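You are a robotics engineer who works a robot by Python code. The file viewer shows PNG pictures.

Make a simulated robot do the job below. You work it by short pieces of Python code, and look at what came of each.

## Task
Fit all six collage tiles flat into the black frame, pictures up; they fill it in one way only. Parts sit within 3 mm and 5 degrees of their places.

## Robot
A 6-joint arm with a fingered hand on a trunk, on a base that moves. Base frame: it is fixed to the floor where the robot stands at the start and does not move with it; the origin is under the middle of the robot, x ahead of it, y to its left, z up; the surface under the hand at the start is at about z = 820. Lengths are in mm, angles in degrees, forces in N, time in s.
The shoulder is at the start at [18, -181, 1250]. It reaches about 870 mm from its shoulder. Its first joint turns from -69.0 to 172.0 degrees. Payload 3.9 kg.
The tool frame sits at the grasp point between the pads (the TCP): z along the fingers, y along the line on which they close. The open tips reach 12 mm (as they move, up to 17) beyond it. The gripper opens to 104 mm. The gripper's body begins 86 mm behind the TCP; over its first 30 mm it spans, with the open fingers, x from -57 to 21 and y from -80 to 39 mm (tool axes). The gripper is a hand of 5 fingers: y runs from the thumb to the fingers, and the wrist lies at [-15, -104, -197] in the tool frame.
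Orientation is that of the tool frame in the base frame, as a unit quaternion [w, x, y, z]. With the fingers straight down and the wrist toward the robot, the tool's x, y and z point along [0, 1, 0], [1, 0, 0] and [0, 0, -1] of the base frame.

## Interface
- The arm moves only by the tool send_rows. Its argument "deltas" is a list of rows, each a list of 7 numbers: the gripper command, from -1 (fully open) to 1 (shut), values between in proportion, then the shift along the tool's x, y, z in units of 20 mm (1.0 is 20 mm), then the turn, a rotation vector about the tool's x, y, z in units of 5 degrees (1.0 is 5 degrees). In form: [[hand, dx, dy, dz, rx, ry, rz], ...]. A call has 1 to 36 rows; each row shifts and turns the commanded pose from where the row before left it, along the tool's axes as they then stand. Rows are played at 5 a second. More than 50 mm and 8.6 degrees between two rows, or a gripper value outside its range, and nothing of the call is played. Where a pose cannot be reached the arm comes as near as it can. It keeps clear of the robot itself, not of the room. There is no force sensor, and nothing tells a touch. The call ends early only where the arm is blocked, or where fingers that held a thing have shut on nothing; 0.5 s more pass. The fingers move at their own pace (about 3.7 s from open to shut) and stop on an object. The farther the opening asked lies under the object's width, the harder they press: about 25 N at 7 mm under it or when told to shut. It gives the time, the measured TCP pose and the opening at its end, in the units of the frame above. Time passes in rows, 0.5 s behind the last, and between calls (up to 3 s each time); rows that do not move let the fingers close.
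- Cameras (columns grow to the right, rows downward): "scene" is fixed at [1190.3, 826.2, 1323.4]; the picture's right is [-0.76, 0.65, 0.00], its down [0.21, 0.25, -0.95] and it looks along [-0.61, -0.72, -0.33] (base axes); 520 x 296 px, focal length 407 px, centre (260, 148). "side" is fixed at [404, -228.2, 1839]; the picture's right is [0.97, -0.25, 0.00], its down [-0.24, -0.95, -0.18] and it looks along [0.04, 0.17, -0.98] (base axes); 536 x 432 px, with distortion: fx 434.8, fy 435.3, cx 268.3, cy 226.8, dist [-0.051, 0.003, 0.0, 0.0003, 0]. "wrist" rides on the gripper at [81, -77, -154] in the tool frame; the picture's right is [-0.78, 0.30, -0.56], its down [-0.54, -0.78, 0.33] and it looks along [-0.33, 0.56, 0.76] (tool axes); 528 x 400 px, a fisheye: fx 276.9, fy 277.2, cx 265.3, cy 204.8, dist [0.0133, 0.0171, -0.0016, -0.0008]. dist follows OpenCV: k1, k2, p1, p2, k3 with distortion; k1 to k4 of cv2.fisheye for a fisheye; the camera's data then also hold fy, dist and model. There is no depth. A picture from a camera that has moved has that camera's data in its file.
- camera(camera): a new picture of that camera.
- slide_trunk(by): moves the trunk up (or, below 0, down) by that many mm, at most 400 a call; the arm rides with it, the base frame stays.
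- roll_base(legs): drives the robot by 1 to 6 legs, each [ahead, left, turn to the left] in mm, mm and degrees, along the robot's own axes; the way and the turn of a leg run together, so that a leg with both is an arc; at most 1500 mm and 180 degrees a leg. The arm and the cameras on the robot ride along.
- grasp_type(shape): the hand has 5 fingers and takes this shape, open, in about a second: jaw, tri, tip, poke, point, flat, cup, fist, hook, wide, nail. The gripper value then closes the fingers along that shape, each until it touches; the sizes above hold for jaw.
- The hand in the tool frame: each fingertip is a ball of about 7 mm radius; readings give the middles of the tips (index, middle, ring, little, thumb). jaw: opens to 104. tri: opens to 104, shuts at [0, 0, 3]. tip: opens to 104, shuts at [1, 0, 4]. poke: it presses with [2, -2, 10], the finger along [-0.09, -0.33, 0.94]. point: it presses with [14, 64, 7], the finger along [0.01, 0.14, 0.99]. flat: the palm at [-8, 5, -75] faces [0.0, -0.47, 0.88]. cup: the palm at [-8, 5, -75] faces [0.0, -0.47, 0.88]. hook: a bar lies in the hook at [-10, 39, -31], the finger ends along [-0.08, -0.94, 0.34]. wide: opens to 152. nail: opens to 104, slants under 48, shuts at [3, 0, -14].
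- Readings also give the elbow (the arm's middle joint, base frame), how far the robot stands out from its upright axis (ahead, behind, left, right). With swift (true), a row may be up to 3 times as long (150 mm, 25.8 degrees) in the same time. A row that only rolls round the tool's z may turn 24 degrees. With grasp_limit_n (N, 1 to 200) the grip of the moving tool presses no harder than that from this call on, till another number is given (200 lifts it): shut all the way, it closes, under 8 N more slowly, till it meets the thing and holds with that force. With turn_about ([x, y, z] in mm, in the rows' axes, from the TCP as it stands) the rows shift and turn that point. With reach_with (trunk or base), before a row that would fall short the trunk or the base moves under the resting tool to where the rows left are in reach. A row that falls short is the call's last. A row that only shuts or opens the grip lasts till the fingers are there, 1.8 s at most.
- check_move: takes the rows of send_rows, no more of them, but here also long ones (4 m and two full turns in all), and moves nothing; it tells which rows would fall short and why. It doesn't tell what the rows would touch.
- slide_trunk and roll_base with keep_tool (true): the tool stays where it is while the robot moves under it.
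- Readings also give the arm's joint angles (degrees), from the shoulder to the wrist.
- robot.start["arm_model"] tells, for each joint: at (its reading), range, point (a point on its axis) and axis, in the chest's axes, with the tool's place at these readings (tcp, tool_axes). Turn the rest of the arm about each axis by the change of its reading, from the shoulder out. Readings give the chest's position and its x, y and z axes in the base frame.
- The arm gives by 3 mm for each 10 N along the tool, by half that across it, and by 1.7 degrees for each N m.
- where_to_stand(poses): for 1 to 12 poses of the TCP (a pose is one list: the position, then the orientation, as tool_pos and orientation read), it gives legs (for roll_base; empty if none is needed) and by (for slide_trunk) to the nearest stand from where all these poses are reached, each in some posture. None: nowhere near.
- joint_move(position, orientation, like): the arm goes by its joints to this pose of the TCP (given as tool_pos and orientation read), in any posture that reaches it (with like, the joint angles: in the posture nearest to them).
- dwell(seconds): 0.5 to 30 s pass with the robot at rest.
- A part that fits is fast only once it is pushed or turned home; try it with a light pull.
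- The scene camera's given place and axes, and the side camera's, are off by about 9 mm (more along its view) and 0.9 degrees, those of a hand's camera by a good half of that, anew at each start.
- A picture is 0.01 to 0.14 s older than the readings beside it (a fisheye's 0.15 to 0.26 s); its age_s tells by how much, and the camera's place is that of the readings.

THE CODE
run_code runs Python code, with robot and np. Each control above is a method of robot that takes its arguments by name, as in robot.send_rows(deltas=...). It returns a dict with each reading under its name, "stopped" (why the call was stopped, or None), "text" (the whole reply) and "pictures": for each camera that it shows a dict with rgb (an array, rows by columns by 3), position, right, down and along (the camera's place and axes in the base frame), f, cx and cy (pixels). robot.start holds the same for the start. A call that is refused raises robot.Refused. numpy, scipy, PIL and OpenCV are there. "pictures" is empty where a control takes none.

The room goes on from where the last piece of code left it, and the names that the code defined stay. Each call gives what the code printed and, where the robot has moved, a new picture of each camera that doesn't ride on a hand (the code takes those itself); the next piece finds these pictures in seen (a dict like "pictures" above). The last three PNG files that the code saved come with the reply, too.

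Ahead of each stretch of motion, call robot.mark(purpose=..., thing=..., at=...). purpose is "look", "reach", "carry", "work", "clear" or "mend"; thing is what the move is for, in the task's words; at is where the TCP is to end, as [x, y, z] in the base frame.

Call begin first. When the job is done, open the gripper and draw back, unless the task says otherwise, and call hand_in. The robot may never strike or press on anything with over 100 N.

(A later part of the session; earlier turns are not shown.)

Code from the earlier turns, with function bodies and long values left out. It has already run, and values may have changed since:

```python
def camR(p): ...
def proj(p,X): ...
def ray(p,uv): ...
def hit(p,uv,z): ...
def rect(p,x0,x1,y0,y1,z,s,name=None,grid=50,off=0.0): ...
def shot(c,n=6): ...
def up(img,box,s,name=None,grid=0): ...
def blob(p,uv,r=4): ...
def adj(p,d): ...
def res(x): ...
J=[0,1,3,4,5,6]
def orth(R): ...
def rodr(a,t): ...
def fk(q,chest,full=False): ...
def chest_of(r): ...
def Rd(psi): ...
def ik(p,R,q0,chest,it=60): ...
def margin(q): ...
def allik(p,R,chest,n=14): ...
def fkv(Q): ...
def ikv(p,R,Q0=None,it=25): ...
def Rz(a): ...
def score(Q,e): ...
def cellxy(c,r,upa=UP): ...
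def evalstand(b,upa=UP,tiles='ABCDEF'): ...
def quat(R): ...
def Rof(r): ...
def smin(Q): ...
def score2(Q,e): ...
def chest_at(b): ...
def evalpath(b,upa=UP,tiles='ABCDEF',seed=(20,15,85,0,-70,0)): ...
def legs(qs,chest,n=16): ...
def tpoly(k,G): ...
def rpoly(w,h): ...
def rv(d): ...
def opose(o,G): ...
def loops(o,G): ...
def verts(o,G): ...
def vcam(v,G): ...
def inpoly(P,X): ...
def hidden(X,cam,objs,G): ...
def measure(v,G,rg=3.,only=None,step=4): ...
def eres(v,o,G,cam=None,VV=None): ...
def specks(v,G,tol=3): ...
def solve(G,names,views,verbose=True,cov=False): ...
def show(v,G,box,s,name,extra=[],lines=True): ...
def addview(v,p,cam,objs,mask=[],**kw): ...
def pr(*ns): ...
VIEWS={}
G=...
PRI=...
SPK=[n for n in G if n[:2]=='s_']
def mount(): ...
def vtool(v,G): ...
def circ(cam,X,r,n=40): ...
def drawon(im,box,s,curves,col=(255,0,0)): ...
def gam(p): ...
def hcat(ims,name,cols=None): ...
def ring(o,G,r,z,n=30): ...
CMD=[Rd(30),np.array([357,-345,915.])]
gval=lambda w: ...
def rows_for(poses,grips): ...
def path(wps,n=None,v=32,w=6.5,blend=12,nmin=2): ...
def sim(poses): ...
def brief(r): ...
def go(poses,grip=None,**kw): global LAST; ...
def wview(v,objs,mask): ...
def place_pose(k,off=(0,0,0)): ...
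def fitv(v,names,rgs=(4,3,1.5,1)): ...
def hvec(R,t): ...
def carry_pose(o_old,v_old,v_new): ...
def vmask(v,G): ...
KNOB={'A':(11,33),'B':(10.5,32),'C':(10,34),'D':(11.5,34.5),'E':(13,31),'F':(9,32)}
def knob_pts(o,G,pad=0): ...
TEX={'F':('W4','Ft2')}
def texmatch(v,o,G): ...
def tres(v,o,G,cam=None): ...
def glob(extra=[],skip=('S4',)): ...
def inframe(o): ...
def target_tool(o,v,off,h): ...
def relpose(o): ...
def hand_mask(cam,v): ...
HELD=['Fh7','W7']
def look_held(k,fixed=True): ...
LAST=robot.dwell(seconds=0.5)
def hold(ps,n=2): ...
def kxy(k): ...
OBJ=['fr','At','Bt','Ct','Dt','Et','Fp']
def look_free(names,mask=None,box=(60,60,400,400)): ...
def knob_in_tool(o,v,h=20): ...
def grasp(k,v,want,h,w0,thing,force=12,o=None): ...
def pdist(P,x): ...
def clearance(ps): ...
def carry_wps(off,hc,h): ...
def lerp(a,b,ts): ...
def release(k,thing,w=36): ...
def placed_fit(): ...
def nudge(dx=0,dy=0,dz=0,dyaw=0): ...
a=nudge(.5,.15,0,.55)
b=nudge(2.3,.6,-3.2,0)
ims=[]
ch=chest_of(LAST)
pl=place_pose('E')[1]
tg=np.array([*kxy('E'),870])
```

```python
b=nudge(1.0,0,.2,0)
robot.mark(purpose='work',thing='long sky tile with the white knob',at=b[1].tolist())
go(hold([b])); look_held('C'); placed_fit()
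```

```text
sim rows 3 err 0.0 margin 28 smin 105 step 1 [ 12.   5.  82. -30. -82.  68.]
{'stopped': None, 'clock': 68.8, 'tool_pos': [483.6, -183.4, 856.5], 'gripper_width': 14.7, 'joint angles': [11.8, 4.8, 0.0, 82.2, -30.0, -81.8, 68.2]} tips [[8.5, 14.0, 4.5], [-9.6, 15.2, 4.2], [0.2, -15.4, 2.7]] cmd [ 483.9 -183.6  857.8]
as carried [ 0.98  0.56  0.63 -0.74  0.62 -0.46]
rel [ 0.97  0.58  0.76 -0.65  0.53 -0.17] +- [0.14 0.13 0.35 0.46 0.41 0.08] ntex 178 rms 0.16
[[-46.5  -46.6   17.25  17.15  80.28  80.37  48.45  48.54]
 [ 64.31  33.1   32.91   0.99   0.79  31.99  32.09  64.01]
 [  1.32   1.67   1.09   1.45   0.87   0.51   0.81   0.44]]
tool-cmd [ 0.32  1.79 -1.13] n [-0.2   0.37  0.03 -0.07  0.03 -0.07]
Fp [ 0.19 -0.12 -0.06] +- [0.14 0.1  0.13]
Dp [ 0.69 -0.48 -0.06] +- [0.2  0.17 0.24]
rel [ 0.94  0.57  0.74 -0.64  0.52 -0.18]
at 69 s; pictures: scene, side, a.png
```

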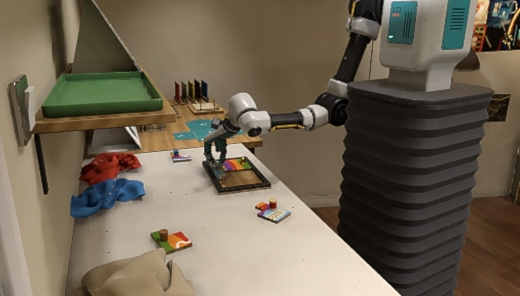

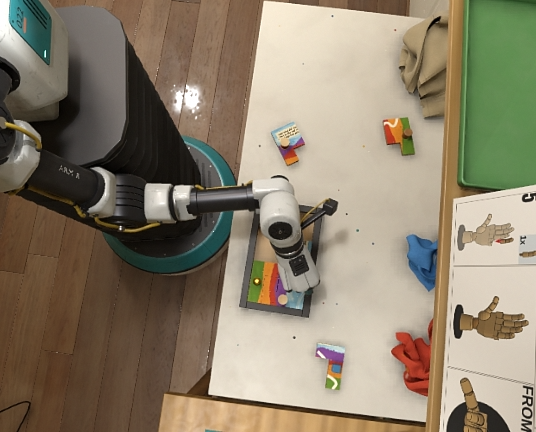

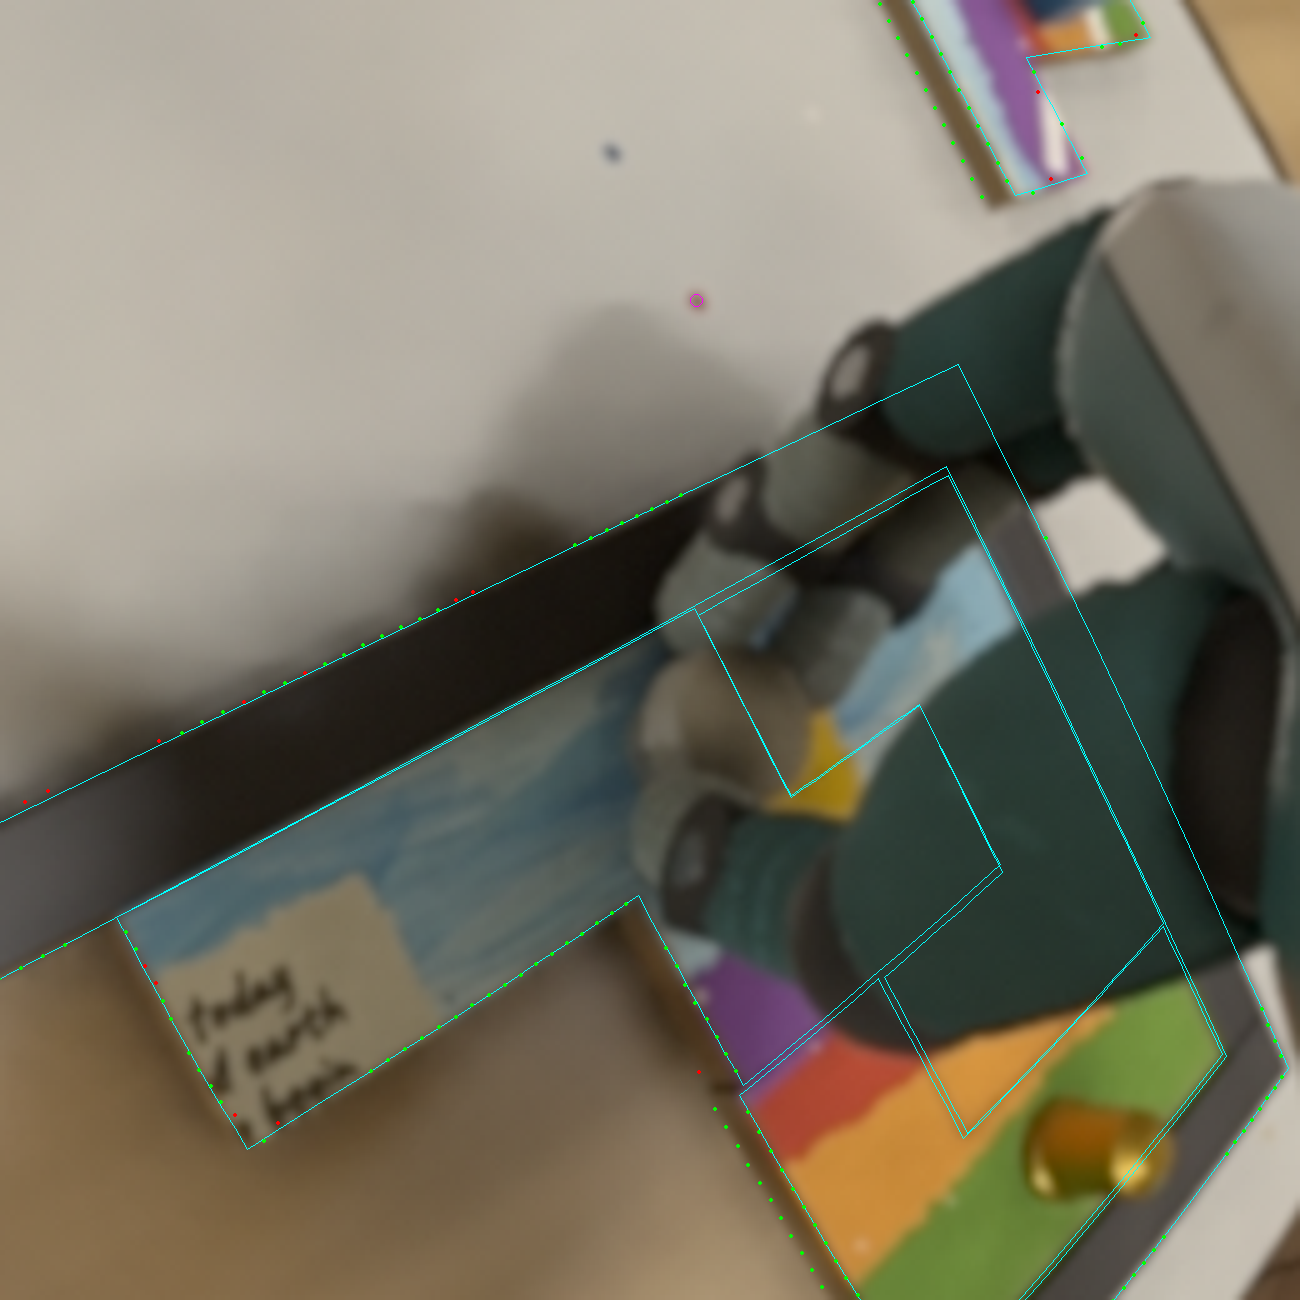

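```python
psi=G['Et'][2]; print(psi); tg=np.array([*kxy('E'),869.])-Rd(psi)@[0,.5,0]; pl=place_pose('E')[1]
wp=[(CMD[0],CMD[1]+[0,0,32]),(Rd(psi),tg+[0,0,19]),(Rd(psi),tg)]
if sim(path(wp+[(Rd(psi),tg+[0,0,-26]),(Rd(psi),tg+[0,0,30]),(Rd(psi-90),pl+[0,0,70]),(Rd(psi-90),pl+[0,0,22])],v=15)):
    release('C','long sky tile with the white knob',38)
    robot.mark(purpose='reach',thing='L tile with the blue cube',at=tg.tolist())
    r=go(hold(path(wp,v=30,blend=7)),gval(40))
    v=look_free(['Et'],box=(0,0,400,400)); print(knob_in_tool('Et',v,19))
    def look_fixed(v):
        i=v[1:]; ns=[o for o in OBJ if o[1]=='p']; vs=[v]
        for c,nm in (('S','side'),('C','scene')):
            addview(c+i,shot(nm,8),c,OBJ,[]); VIEWS[c+i]['mask']=hand_mask(vcam(c+i,G),v); vs.append(c+i)
        for it in range(2):
            for x in vs:
                measure(x,G,1)
                for o in ns: texmatch(x,o,G)
            solve(G,ns+['n'+v],vs,False)
        pr(*ns); show('S'+i,G,(230,190,335,325),8,'b.png',lines=False)
    PRI['Cp']=(G['Cp'].copy(),np.array([.5,.5,.4])); look_fixed(v)
```

```text
-23.470197260945184
sim rows 49 err 0.0 margin 9 smin 42 step 10 [  12.   -3.   81.  -39. -100.  100.]
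sim rows 1 err 0.0 margin 28 smin 105 step 0 [ 12.   5.  82. -30. -82.  68.]
{'stopped': None, 'clock': 70.1, 'tool_pos': [483.7, -183.5, 856.7], 'gripper_width': 37.3, 'joint angles': [11.8, 4.8, 0.0, 82.2, -30.0, -81.8, 68.2]} tips [[9.6, 26.8, 3.8], [-9.0, 27.3, 4.6], [-0.3, -26.4, 3.7]] cmd [ 483.9 -183.6  857.8]
sim rows 16 err 0.0 margin 28 smin 49 step 13 [ 29.  36.  49.  39. -48. -13.]
{'stopped': None, 'clock': 74.1, 'tool_pos': [506.2, -403.3, 866.9], 'gripper_width': 38.7, 'joint angles': [27.0, 36.5, 0.0, 52.3, 38.2, -48.8, -10.4]} tips [[9.4, 27.4, 4.3], [-8.0, 28.5, 4.5], [-0.3, -28.7, 2.9]] cmd [ 506.5 -404.3  869. ]
before [array([ 506.99, -404.53,  -23.47])]
nW26 [ 1.03 -0.4   0.09  0.19 -0.02  0.08] +- [0.76 0.68 0.37 0.19 0.21 0.12]
Et [ 506.93 -404.5   -23.48] +- [0.35 0.22 0.24]
tool-cmd [ 1.32  0.72 -2.26] {'fr': 0, 'At': 0, 'Bt': 0, 'Et': 55, 'Fp': 0, 'Dp': 0, 'Cp': 0}
[-1.31 -0.49 26.1 ]
Fp [ 0.65 -0.3   0.19] +- [0.2  0.17 0.24]
Dp [ 0.71 -0.44 -0.08] +- [0.16 0.12 0.19]
Cp [ 1.23  0.38 -0.16] +- [0.23 0.21 0.24]
at 74 s; pictures: scene, side, a.png, b.png
```

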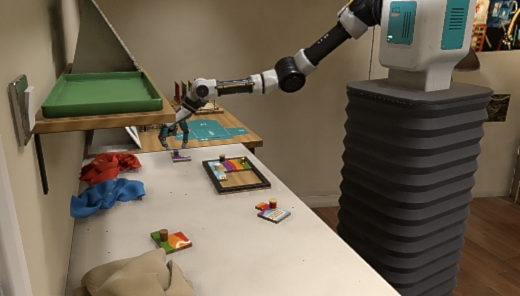

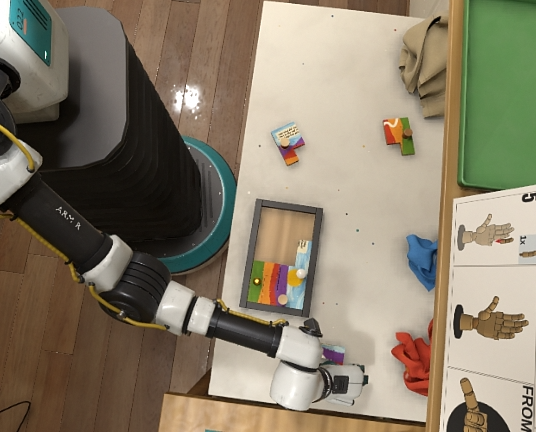

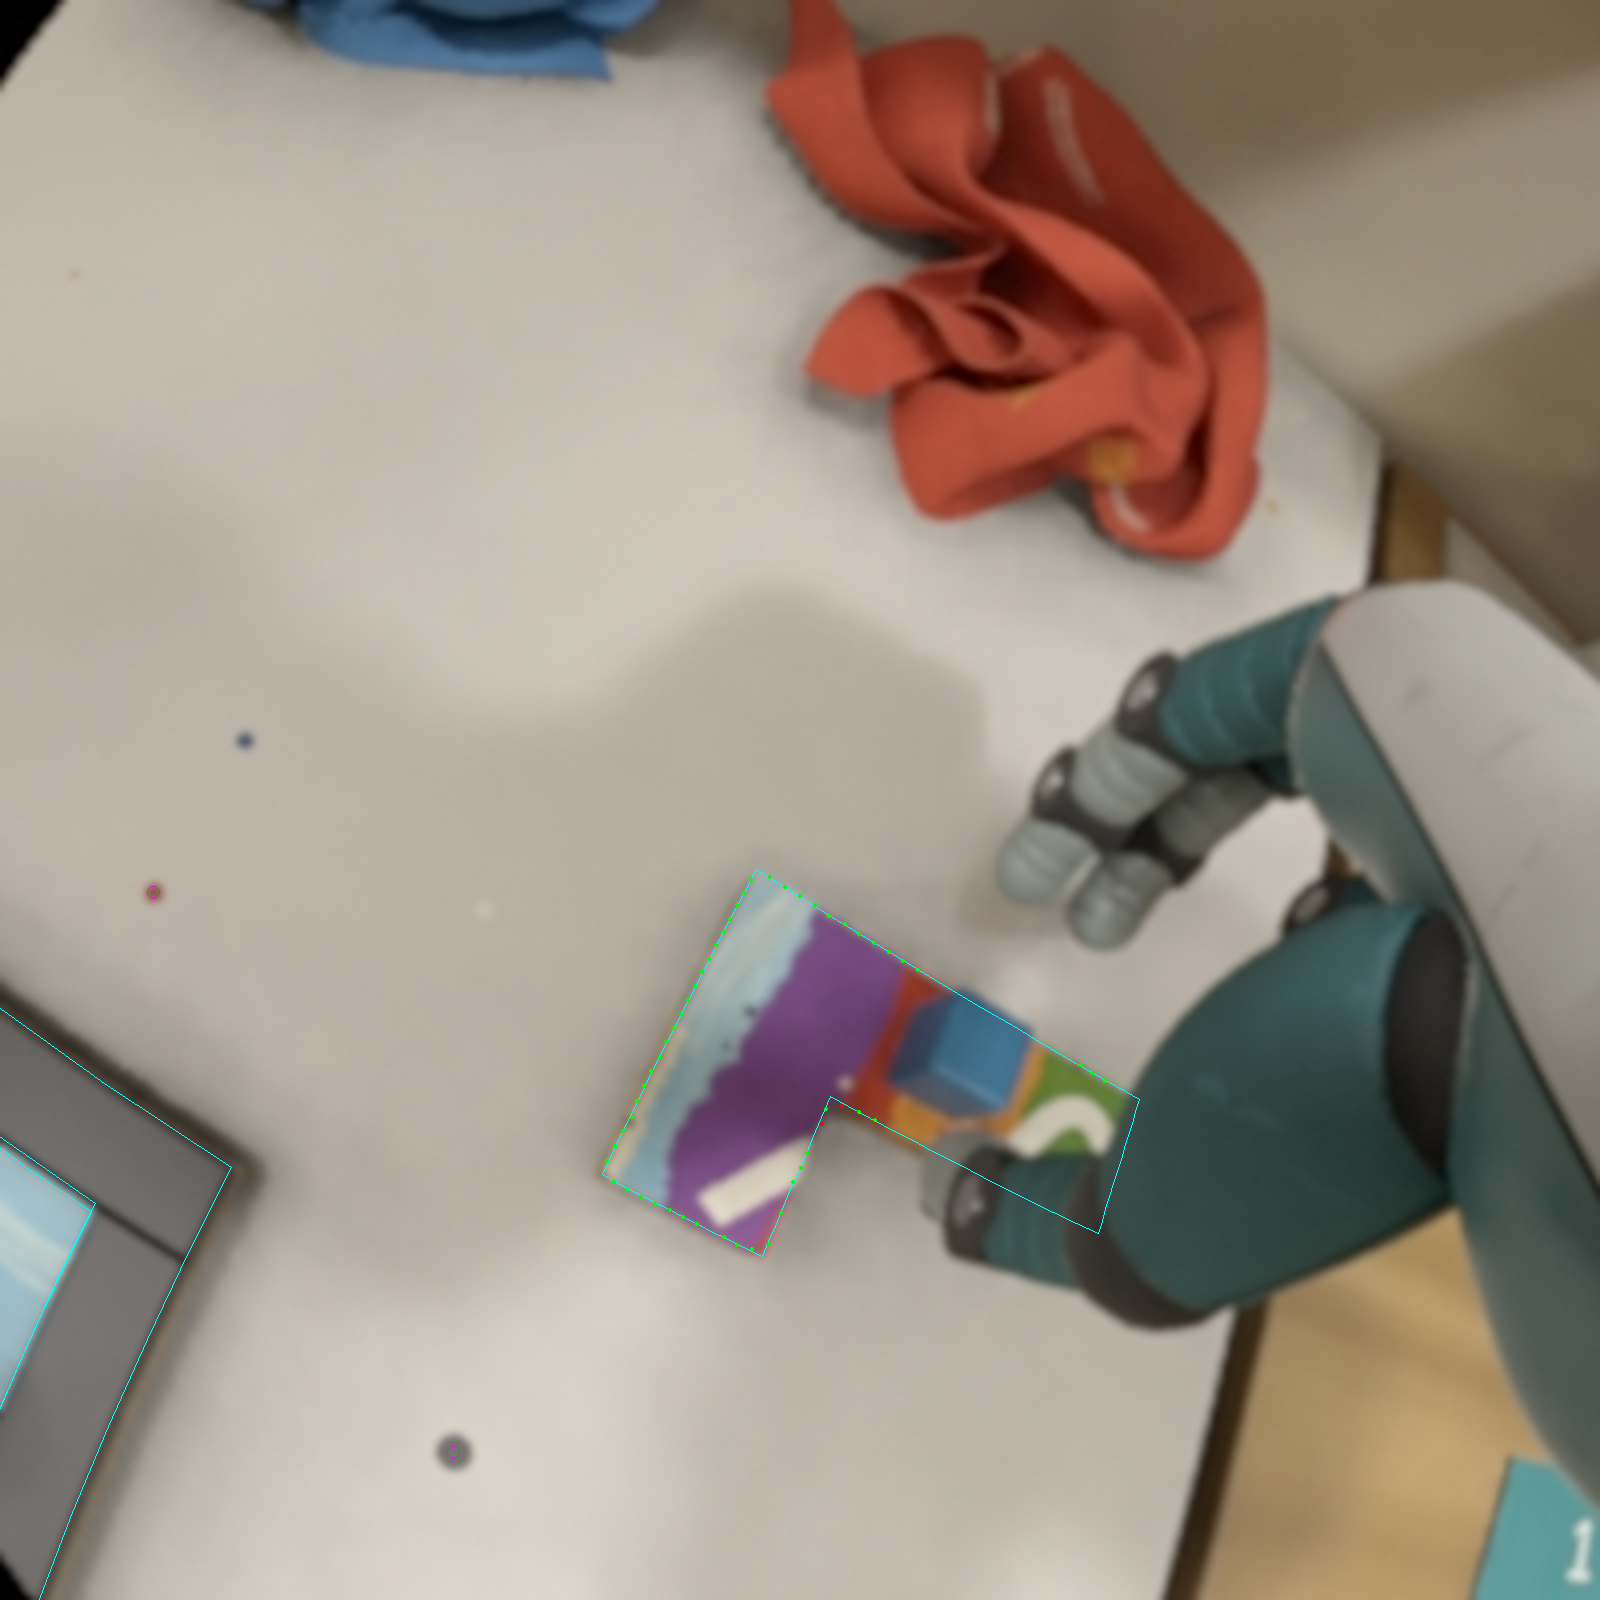

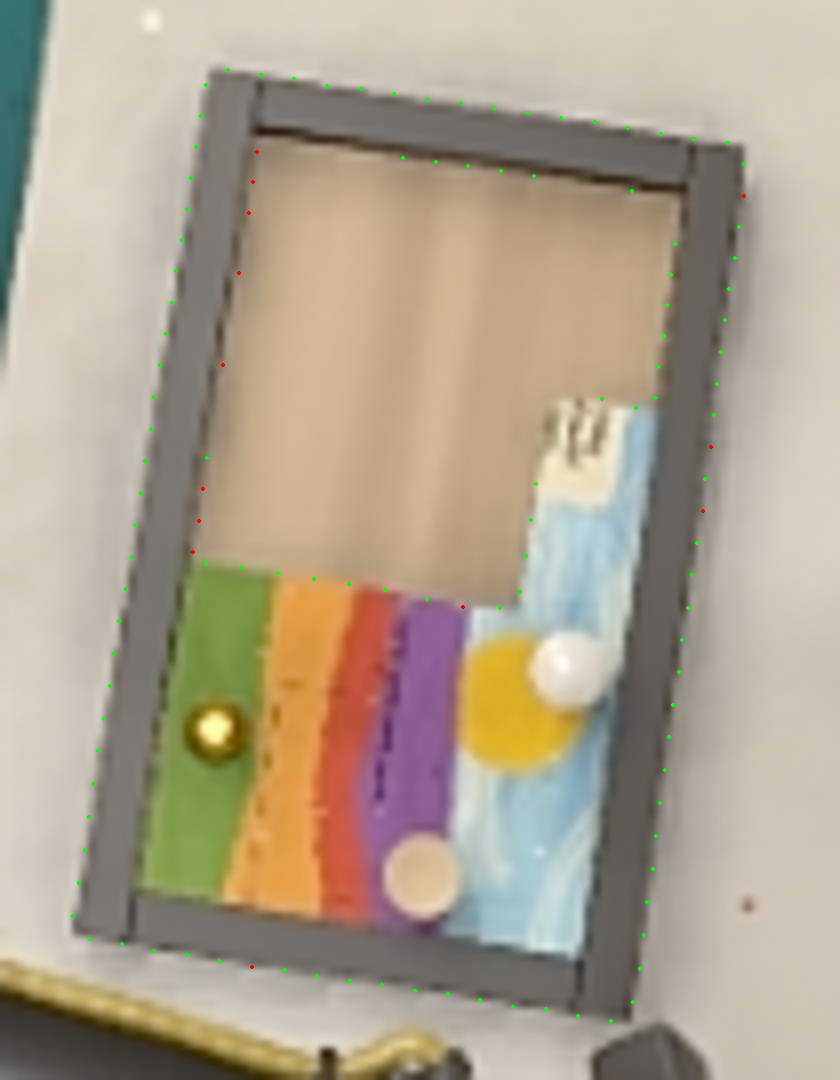

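```python
TEX['E']=('W26','Et'); KNOB['E']=(12,29)
G['s_b2']=hit(vcam('W26',G),blob(VIEWS['W26']['p'],(61,185),5)[0],G['zt'][0])[0,:2]; SPK.append('s_b2')
R,t=opose('Et',G); print((hit(vcam('W26',G),[(241.5,246.5),(259,256.5),(251,275.5),(233,266)],t[2]+27)-t)@R)
grasp('E','W26',np.array([0.1,0.2,3.4]),18.5,30,'L tile with the blue cube')
```

```text
[[ 9.08  6.67 27.  ]
 [ 9.4  -9.32 27.  ]
 [-6.92 -8.39 27.  ]
 [-7.26  7.22 27.  ]]
sim rows 8 err 0.0 margin 41 smin 40 step 3 [ 31.  35.  43.  40. -44. -17.]
{'stopped': None, 'clock': 76.9, 'tool_pos': [504.6, -404.7, 845.0], 'gripper_width': 13.9, 'joint angles': [29.6, 35.1, 0.0, 45.0, 39.4, -44.9, -15.1]} tips [[8.0, 13.4, 4.6], [-7.4, 14.1, 4.7], [0.4, -14.1, 3.0]] cmd [ 505.4 -405.4  845.7]
[ 506.93 -404.5   -23.48] [ 505.8  -404.61  822.19   -0.09    0.47  -23.82] [0.12 0.13 0.23 0.39 0.3  0.08] knob [0.24 0.53 3.74] corners z [0.65 0.8  0.58 0.88 0.67 0.22]
at 77 s; pictures: scene, side, a.png
```

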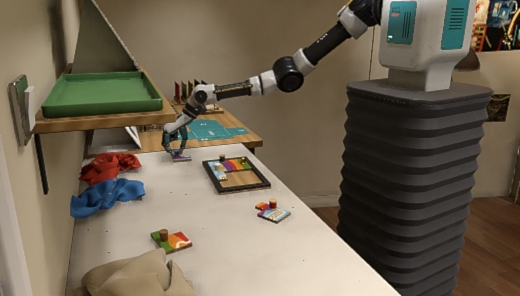

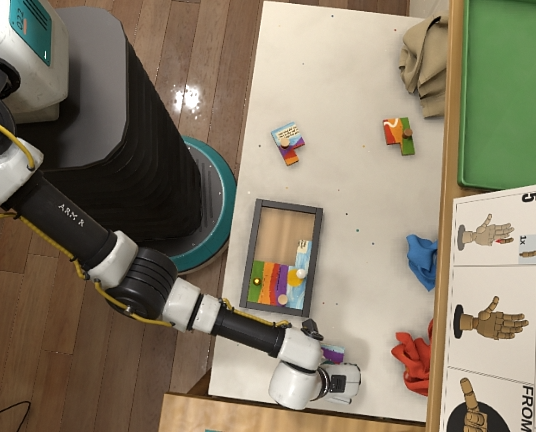

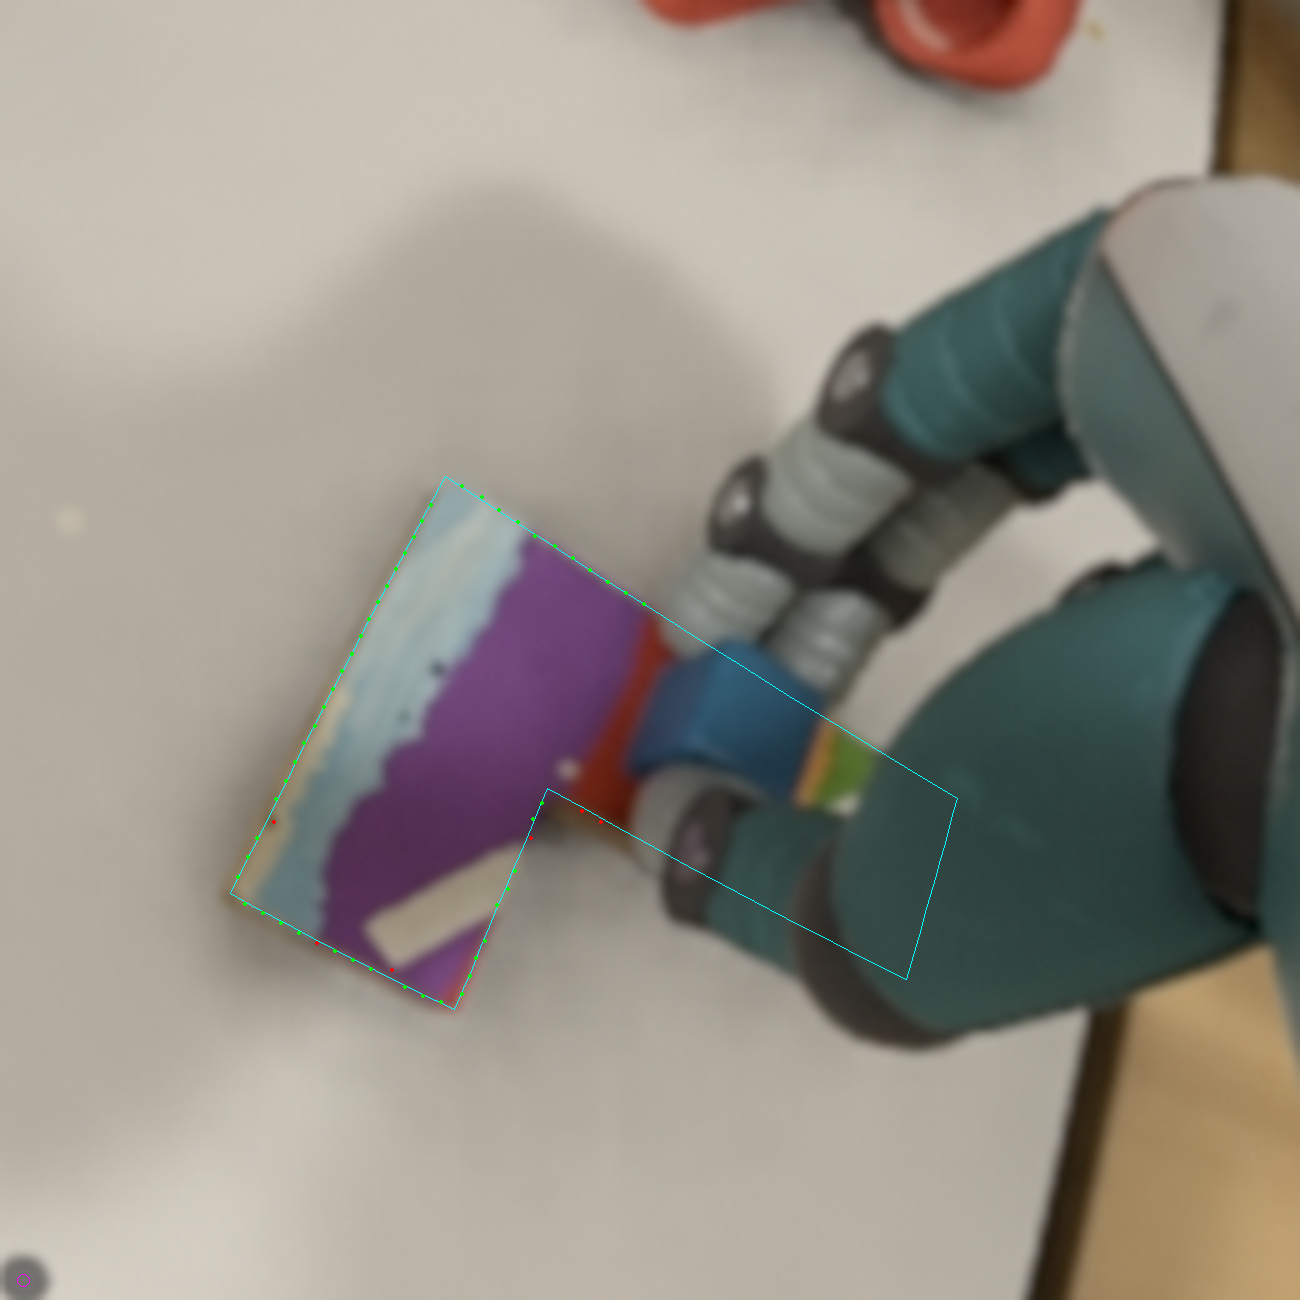

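```python
wp=carry_wps((-2,.2,0),46,13.); cl=clearance(path(wp,n=100,blend=9)); print(cl)
ps=hold(path(wp,v=26,w=6.5,blend=9)); c=robot.check_move(deltas=rows_for(ps,[1]*len(ps))); print(c['text'][:200])
if min(cl.values())>5 and c['text'].startswith('every row'):
    robot.mark(purpose='carry',thing='L tile with the blue cube',at=wp[-1][1].tolist())
    go(ps); look_held('E'); placed_fit(); show(HELD[1],G,(0,0,400,400),3.5,'a.png')
```

```text
{'At': 213.0, 'Bt': 358.1, 'Fp': 13.9, 'Dp': 11.3, 'Cp': 10.9}
every row is in reach
fingertips at the last pose, as now bent (base frame): [[440.0, -141.0, 860.0], [425.0, -135.0, 860.0], [418.0, -108.0, 926.0], [408.0, -103.0, 931.0], [443.0, -112.0, 861.0]]
sim rows 22 err 0.0 margin 10 smin 44 step 14 [  11.   -4.   84.  -41. -101.   98.]
{'stopped': None, 'clock': 82.0, 'tool_pos': [437.0, -123.9, 862.8], 'gripper_width': 13.1, 'joint angles': [11.0, -4.0, 0.0, 83.7, -41.1, -101.2, 97.4]} tips [[8.4, 13.6, 3.9], [-8.8, 12.6, 3.5], [0.1, -15.2, 3.0]] cmd [ 438.5 -125.6  865.1]
as carried [-3.39 -1.78 12.39 -0.27  0.12  0.09]
rel [-4.08 -1.83 12.73  0.31  1.02  0.52] +- [0.14 0.14 0.26 0.36 0.42 0.09] ntex 141 rms 0.24
[[-52.02 -51.74 -19.82 -19.25  11.95  11.09]
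 [ 29.29  -1.91  -1.62 -65.46 -65.17  29.87]
 [ 13.84  13.66  13.1   12.74  12.19  12.72]]
tool-cmd [-1.25  2.76 -1.85] n [-1.06  1.2   1.13 -0.16 -0.01 -0.04]
Fp [ 0.53 -0.35  0.28] +- [0.18 0.14 0.21]
Dp [ 0.6  -0.39  0.04] +- [0.09 0.08 0.11]
Cp [ 1.18  0.51 -0.03] +- [0.08 0.05 0.04]
rel [-4.07 -1.82 12.7   0.29  1.03  0.55]
at 82 s; pictures: scene, side, a.png
```

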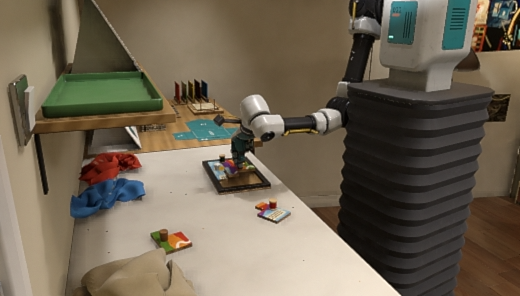

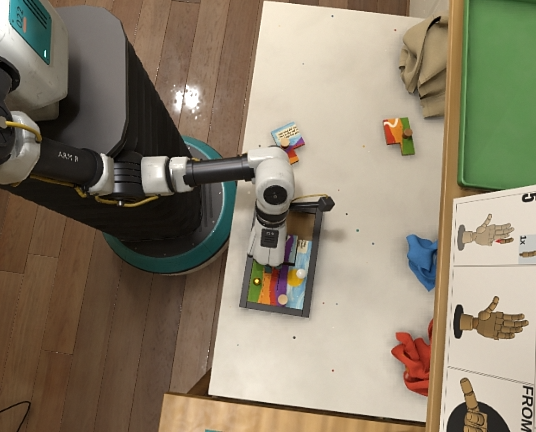

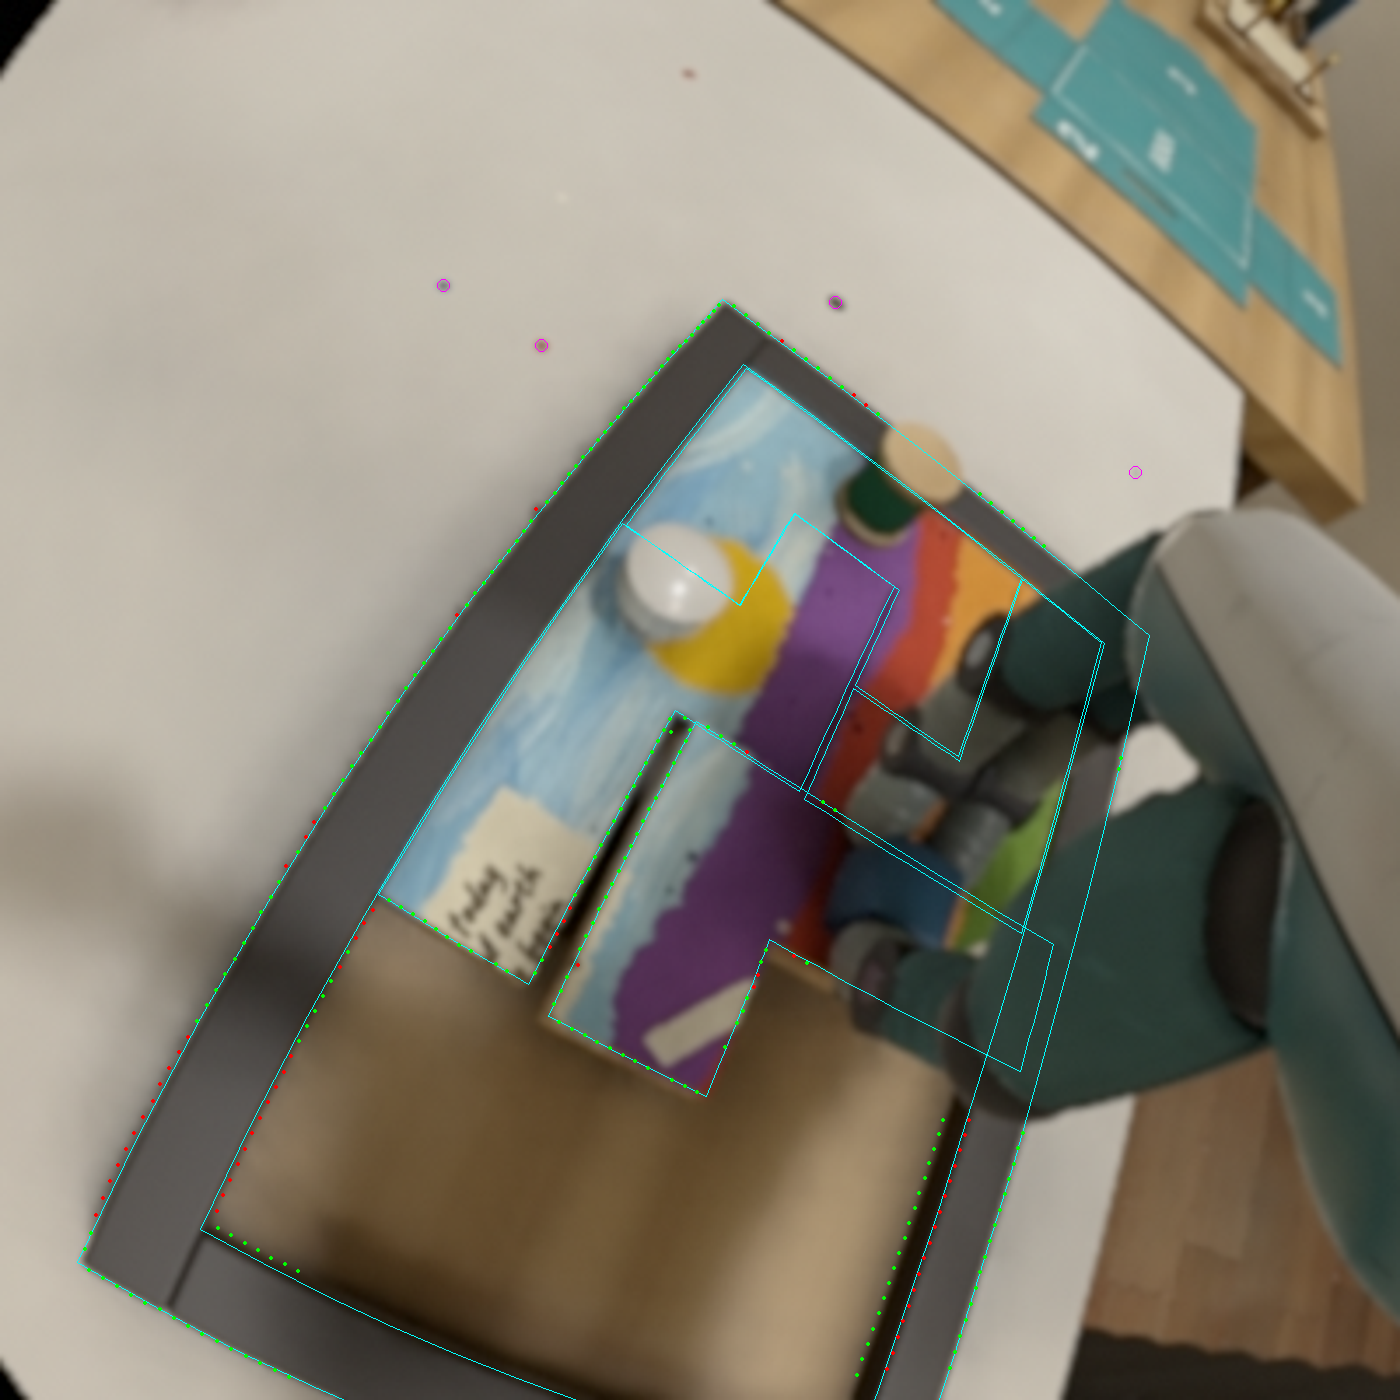

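```python
b=target_tool(*HELD,(-2.0,.1,0),10.4)
robot.mark(purpose='carry',thing='L tile with the blue cube',at=b[1].tolist())
go(hold(path([b],n=3))); look_held('E'); placed_fit()
```

```text
sim rows 5 err 0.0 margin 14 smin 113 step 1 [  12.   -3.   82.  -41. -101.   98.]
{'stopped': None, 'clock': 83.1, 'tool_pos': [439.4, -127.9, 860.3], 'gripper_width': 13.1, 'joint angles': [11.8, -3.8, 0.0, 81.7, -41.7, -101.3, 98.3]} tips [[8.4, 13.6, 3.9], [-8.8, 12.6, 3.5], [0.1, -15.2, 3.0]] cmd [ 439.7 -128.   862.8]
as carried [-0.18  1.07  9.51 -0.22  0.03 -0.1 ]
rel [-0.18  1.05  9.57 -0.33  0.07 -0.09] +- [0.15 0.14 0.28 0.37 0.46 0.1 ] ntex 140 rms 0.21
[[-47.63 -47.68 -15.76 -15.86  15.35  15.5 ]
 [ 32.69   1.48   1.43 -62.41 -62.46  32.59]
 [  9.36   9.54   9.5    9.86   9.82   9.28]]
tool-cmd [-0.98  0.64 -2.76] n [-1.05  0.43 -0.93 -0.17 -0.06  0.05]
Fp [ 0.55 -0.13  0.07] +- [0.25 0.25 0.29]
Dp [ 0.52 -0.5  -0.04] +- [0.1  0.08 0.12]
Cp [ 1.14  0.5  -0.06] +- [0.1  0.06 0.05]
rel [-0.25  1.06  9.6  -0.35  0.06 -0.12]
at 83 s; pictures: scene, side, a.png
```

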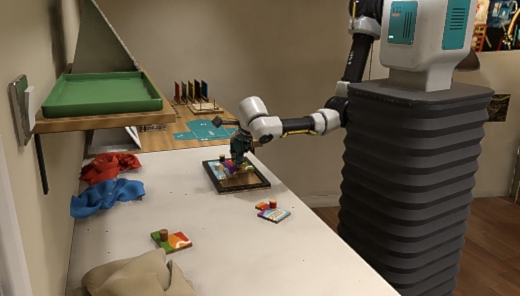

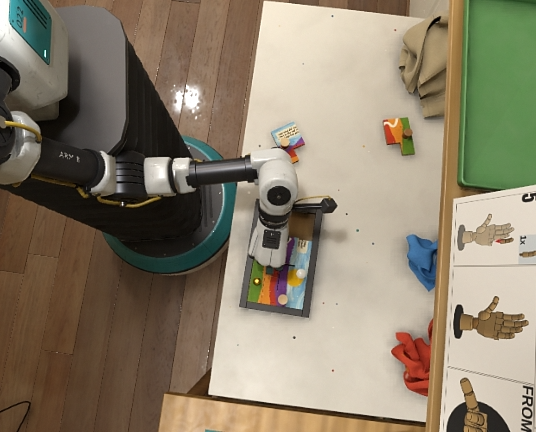

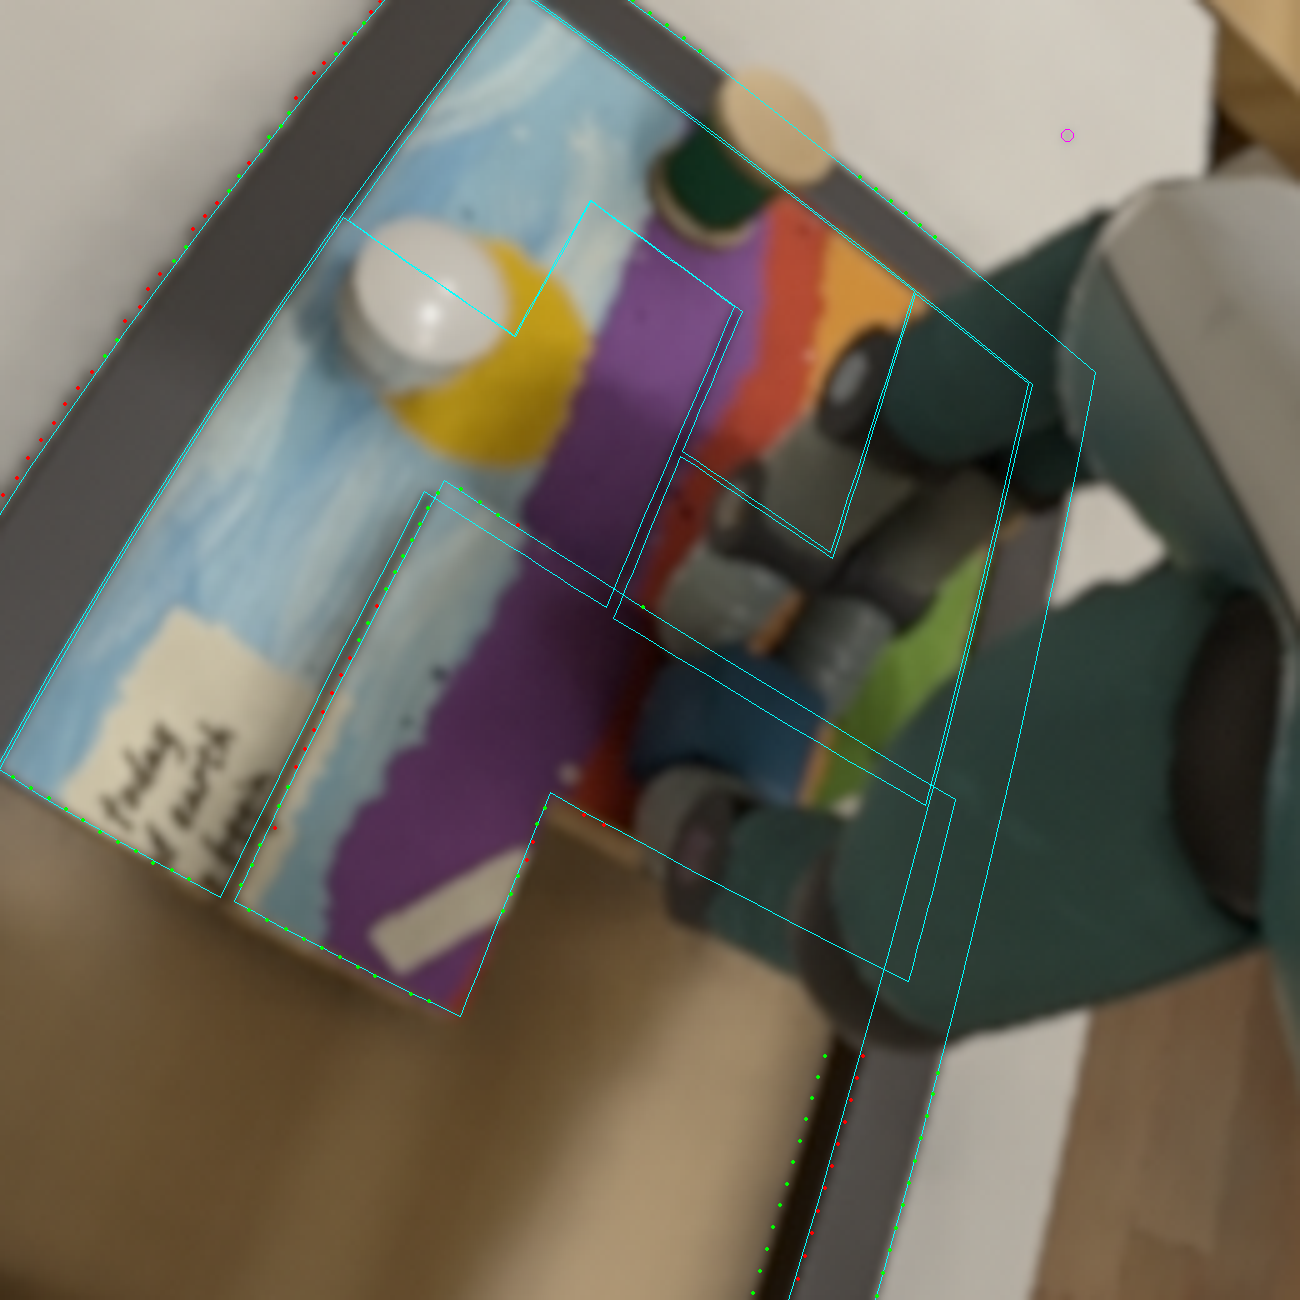

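```python
a=nudge(-.2,-.55,0,0); b=nudge(-.2,-.55,-4,0)
robot.mark(purpose='carry',thing='L tile with the blue cube',at=b[1].tolist())
go(hold([a]+lerp(a,b,(.15,.6,1)))); look_held('E'); placed_fit()
```

```text
sim rows 6 err 0.0 margin 14 smin 113 step 0 [  12.   -4.   81.  -41. -101.   99.]
{'stopped': None, 'clock': 84.4, 'tool_pos': [438.1, -127.1, 857.7], 'gripper_width': 13.1, 'joint angles': [11.8, -3.9, 0.0, 81.2, -41.7, -100.8, 98.7]} tips [[8.4, 13.6, 3.9], [-8.8, 12.6, 3.5], [0.1, -15.2, 3.0]] cmd [ 439.3 -127.6  858.8]
as carried [-0.63  0.87  6.89 -0.33  0.04 -0.13]
rel [-0.68  0.95  6.68  0.11  0.1  -0.16] +- [0.15 0.15 0.29 0.37 0.48 0.1 ] ntex 139 rms 0.21
[[-48.08 -48.16 -16.24 -16.42  14.79  15.05]
 [ 32.64   1.44   1.35 -62.5  -62.58  32.47]
 [  6.86   6.8    6.74   6.62   6.57   6.75]]
tool-cmd [-0.53  0.75 -1.43] n [-0.9   0.55  0.29 -0.12  0.03 -0.1 ]
Fp [ 0.55 -0.13  0.07] +- [0.25 0.24 0.29]
Dp [ 0.55 -0.52 -0.  ] +- [0.1  0.08 0.12]
Cp [ 1.15  0.49 -0.12] +- [0.1  0.06 0.04]
rel [-0.7   0.96  6.71  0.09  0.07 -0.19]
at 84 s; pictures: scene, side, a.png
```

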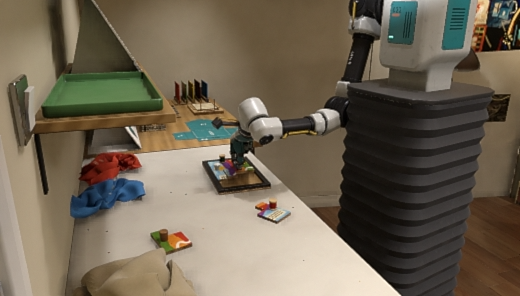

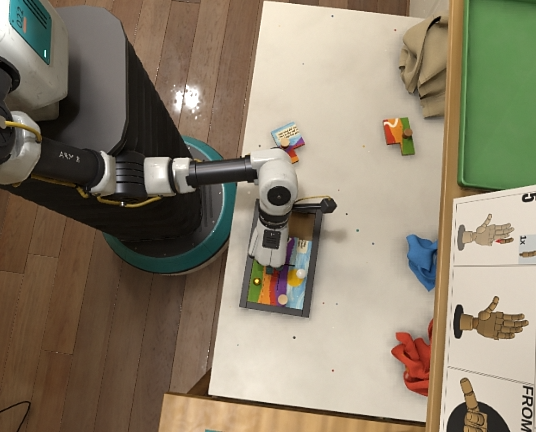

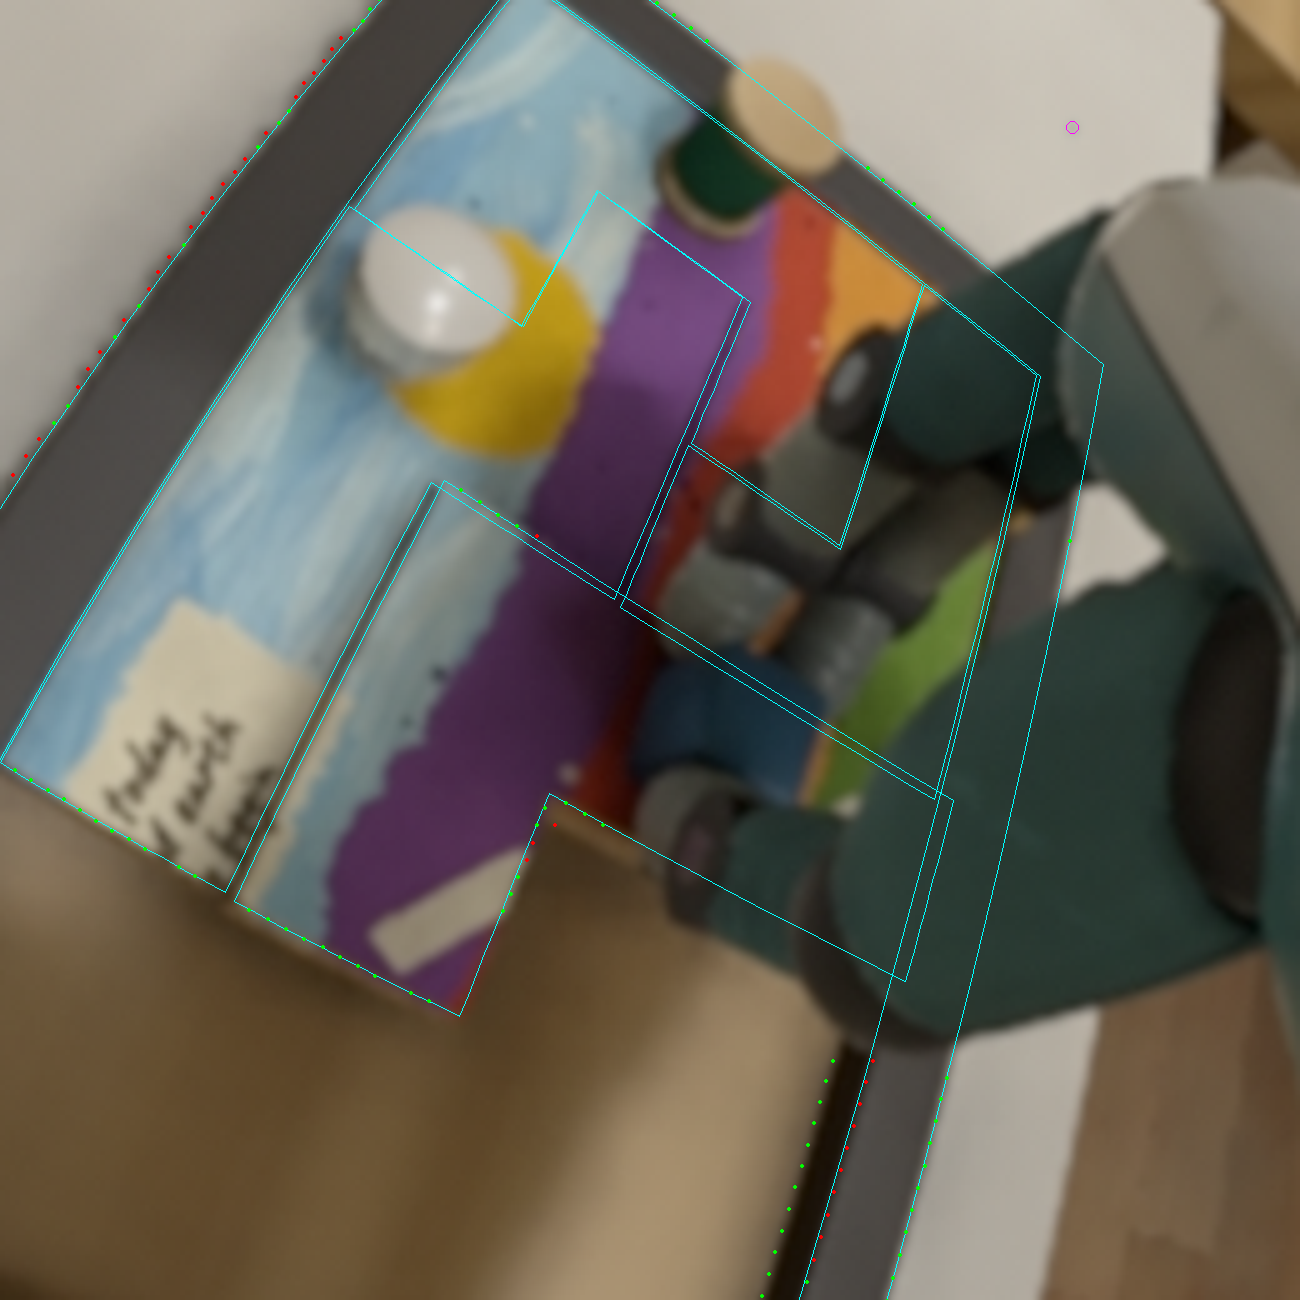

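```python
a=nudge(0,-.2,-3,0); b=nudge(1.6,-.2,-6.3,0)
robot.mark(purpose='carry',thing='L tile with the blue cube',at=b[1].tolist())
go(hold(path([a,b],n=4,blend=1))); look_held('E'); placed_fit()
```

```text
sim rows 6 err 0.0 margin 14 smin 112 step 0 [  12.   -3.   80.  -41. -100.  100.]
{'stopped': None, 'clock': 85.7, 'tool_pos': [437.6, -129.1, 851.7], 'gripper_width': 13.1, 'joint angles': [11.5, -3.7, 0.0, 80.5, -41.4, -100.1, 99.3]} tips [[8.4, 13.6, 3.9], [-8.8, 12.6, 3.5], [0.1, -15.2, 3.0]] cmd [ 438.5 -129.   852.5]
as carried [ 0.21 -0.12  0.71  0.16  0.13 -0.19]
rel [ 0.22 -0.23  0.78 -0.3   0.32 -0.21] +- [0.16 0.15 0.3  0.4  0.49 0.1 ] ntex 137 rms 0.2
[[-47.14 -47.25 -15.33 -15.56  15.65  15.99]
 [ 31.5    0.3    0.18 -63.66 -63.77  31.28]
 [  0.79   0.95   0.78   1.11   0.94   0.44]]
tool-cmd [-1.06  1.74 -1.07] n [-0.22  0.57  0.81 -0.22 -0.02 -0.05]
Fp [ 0.55 -0.13  0.07] +- [0.25 0.25 0.29]
Dp [ 0.55 -0.49 -0.08] +- [0.1  0.08 0.12]
Cp [ 1.17  0.51 -0.03] +- [0.1  0.06 0.04]
rel [ 0.29 -0.26  0.75 -0.27  0.33 -0.16]
at 86 s; pictures: scene, side, a.png
```

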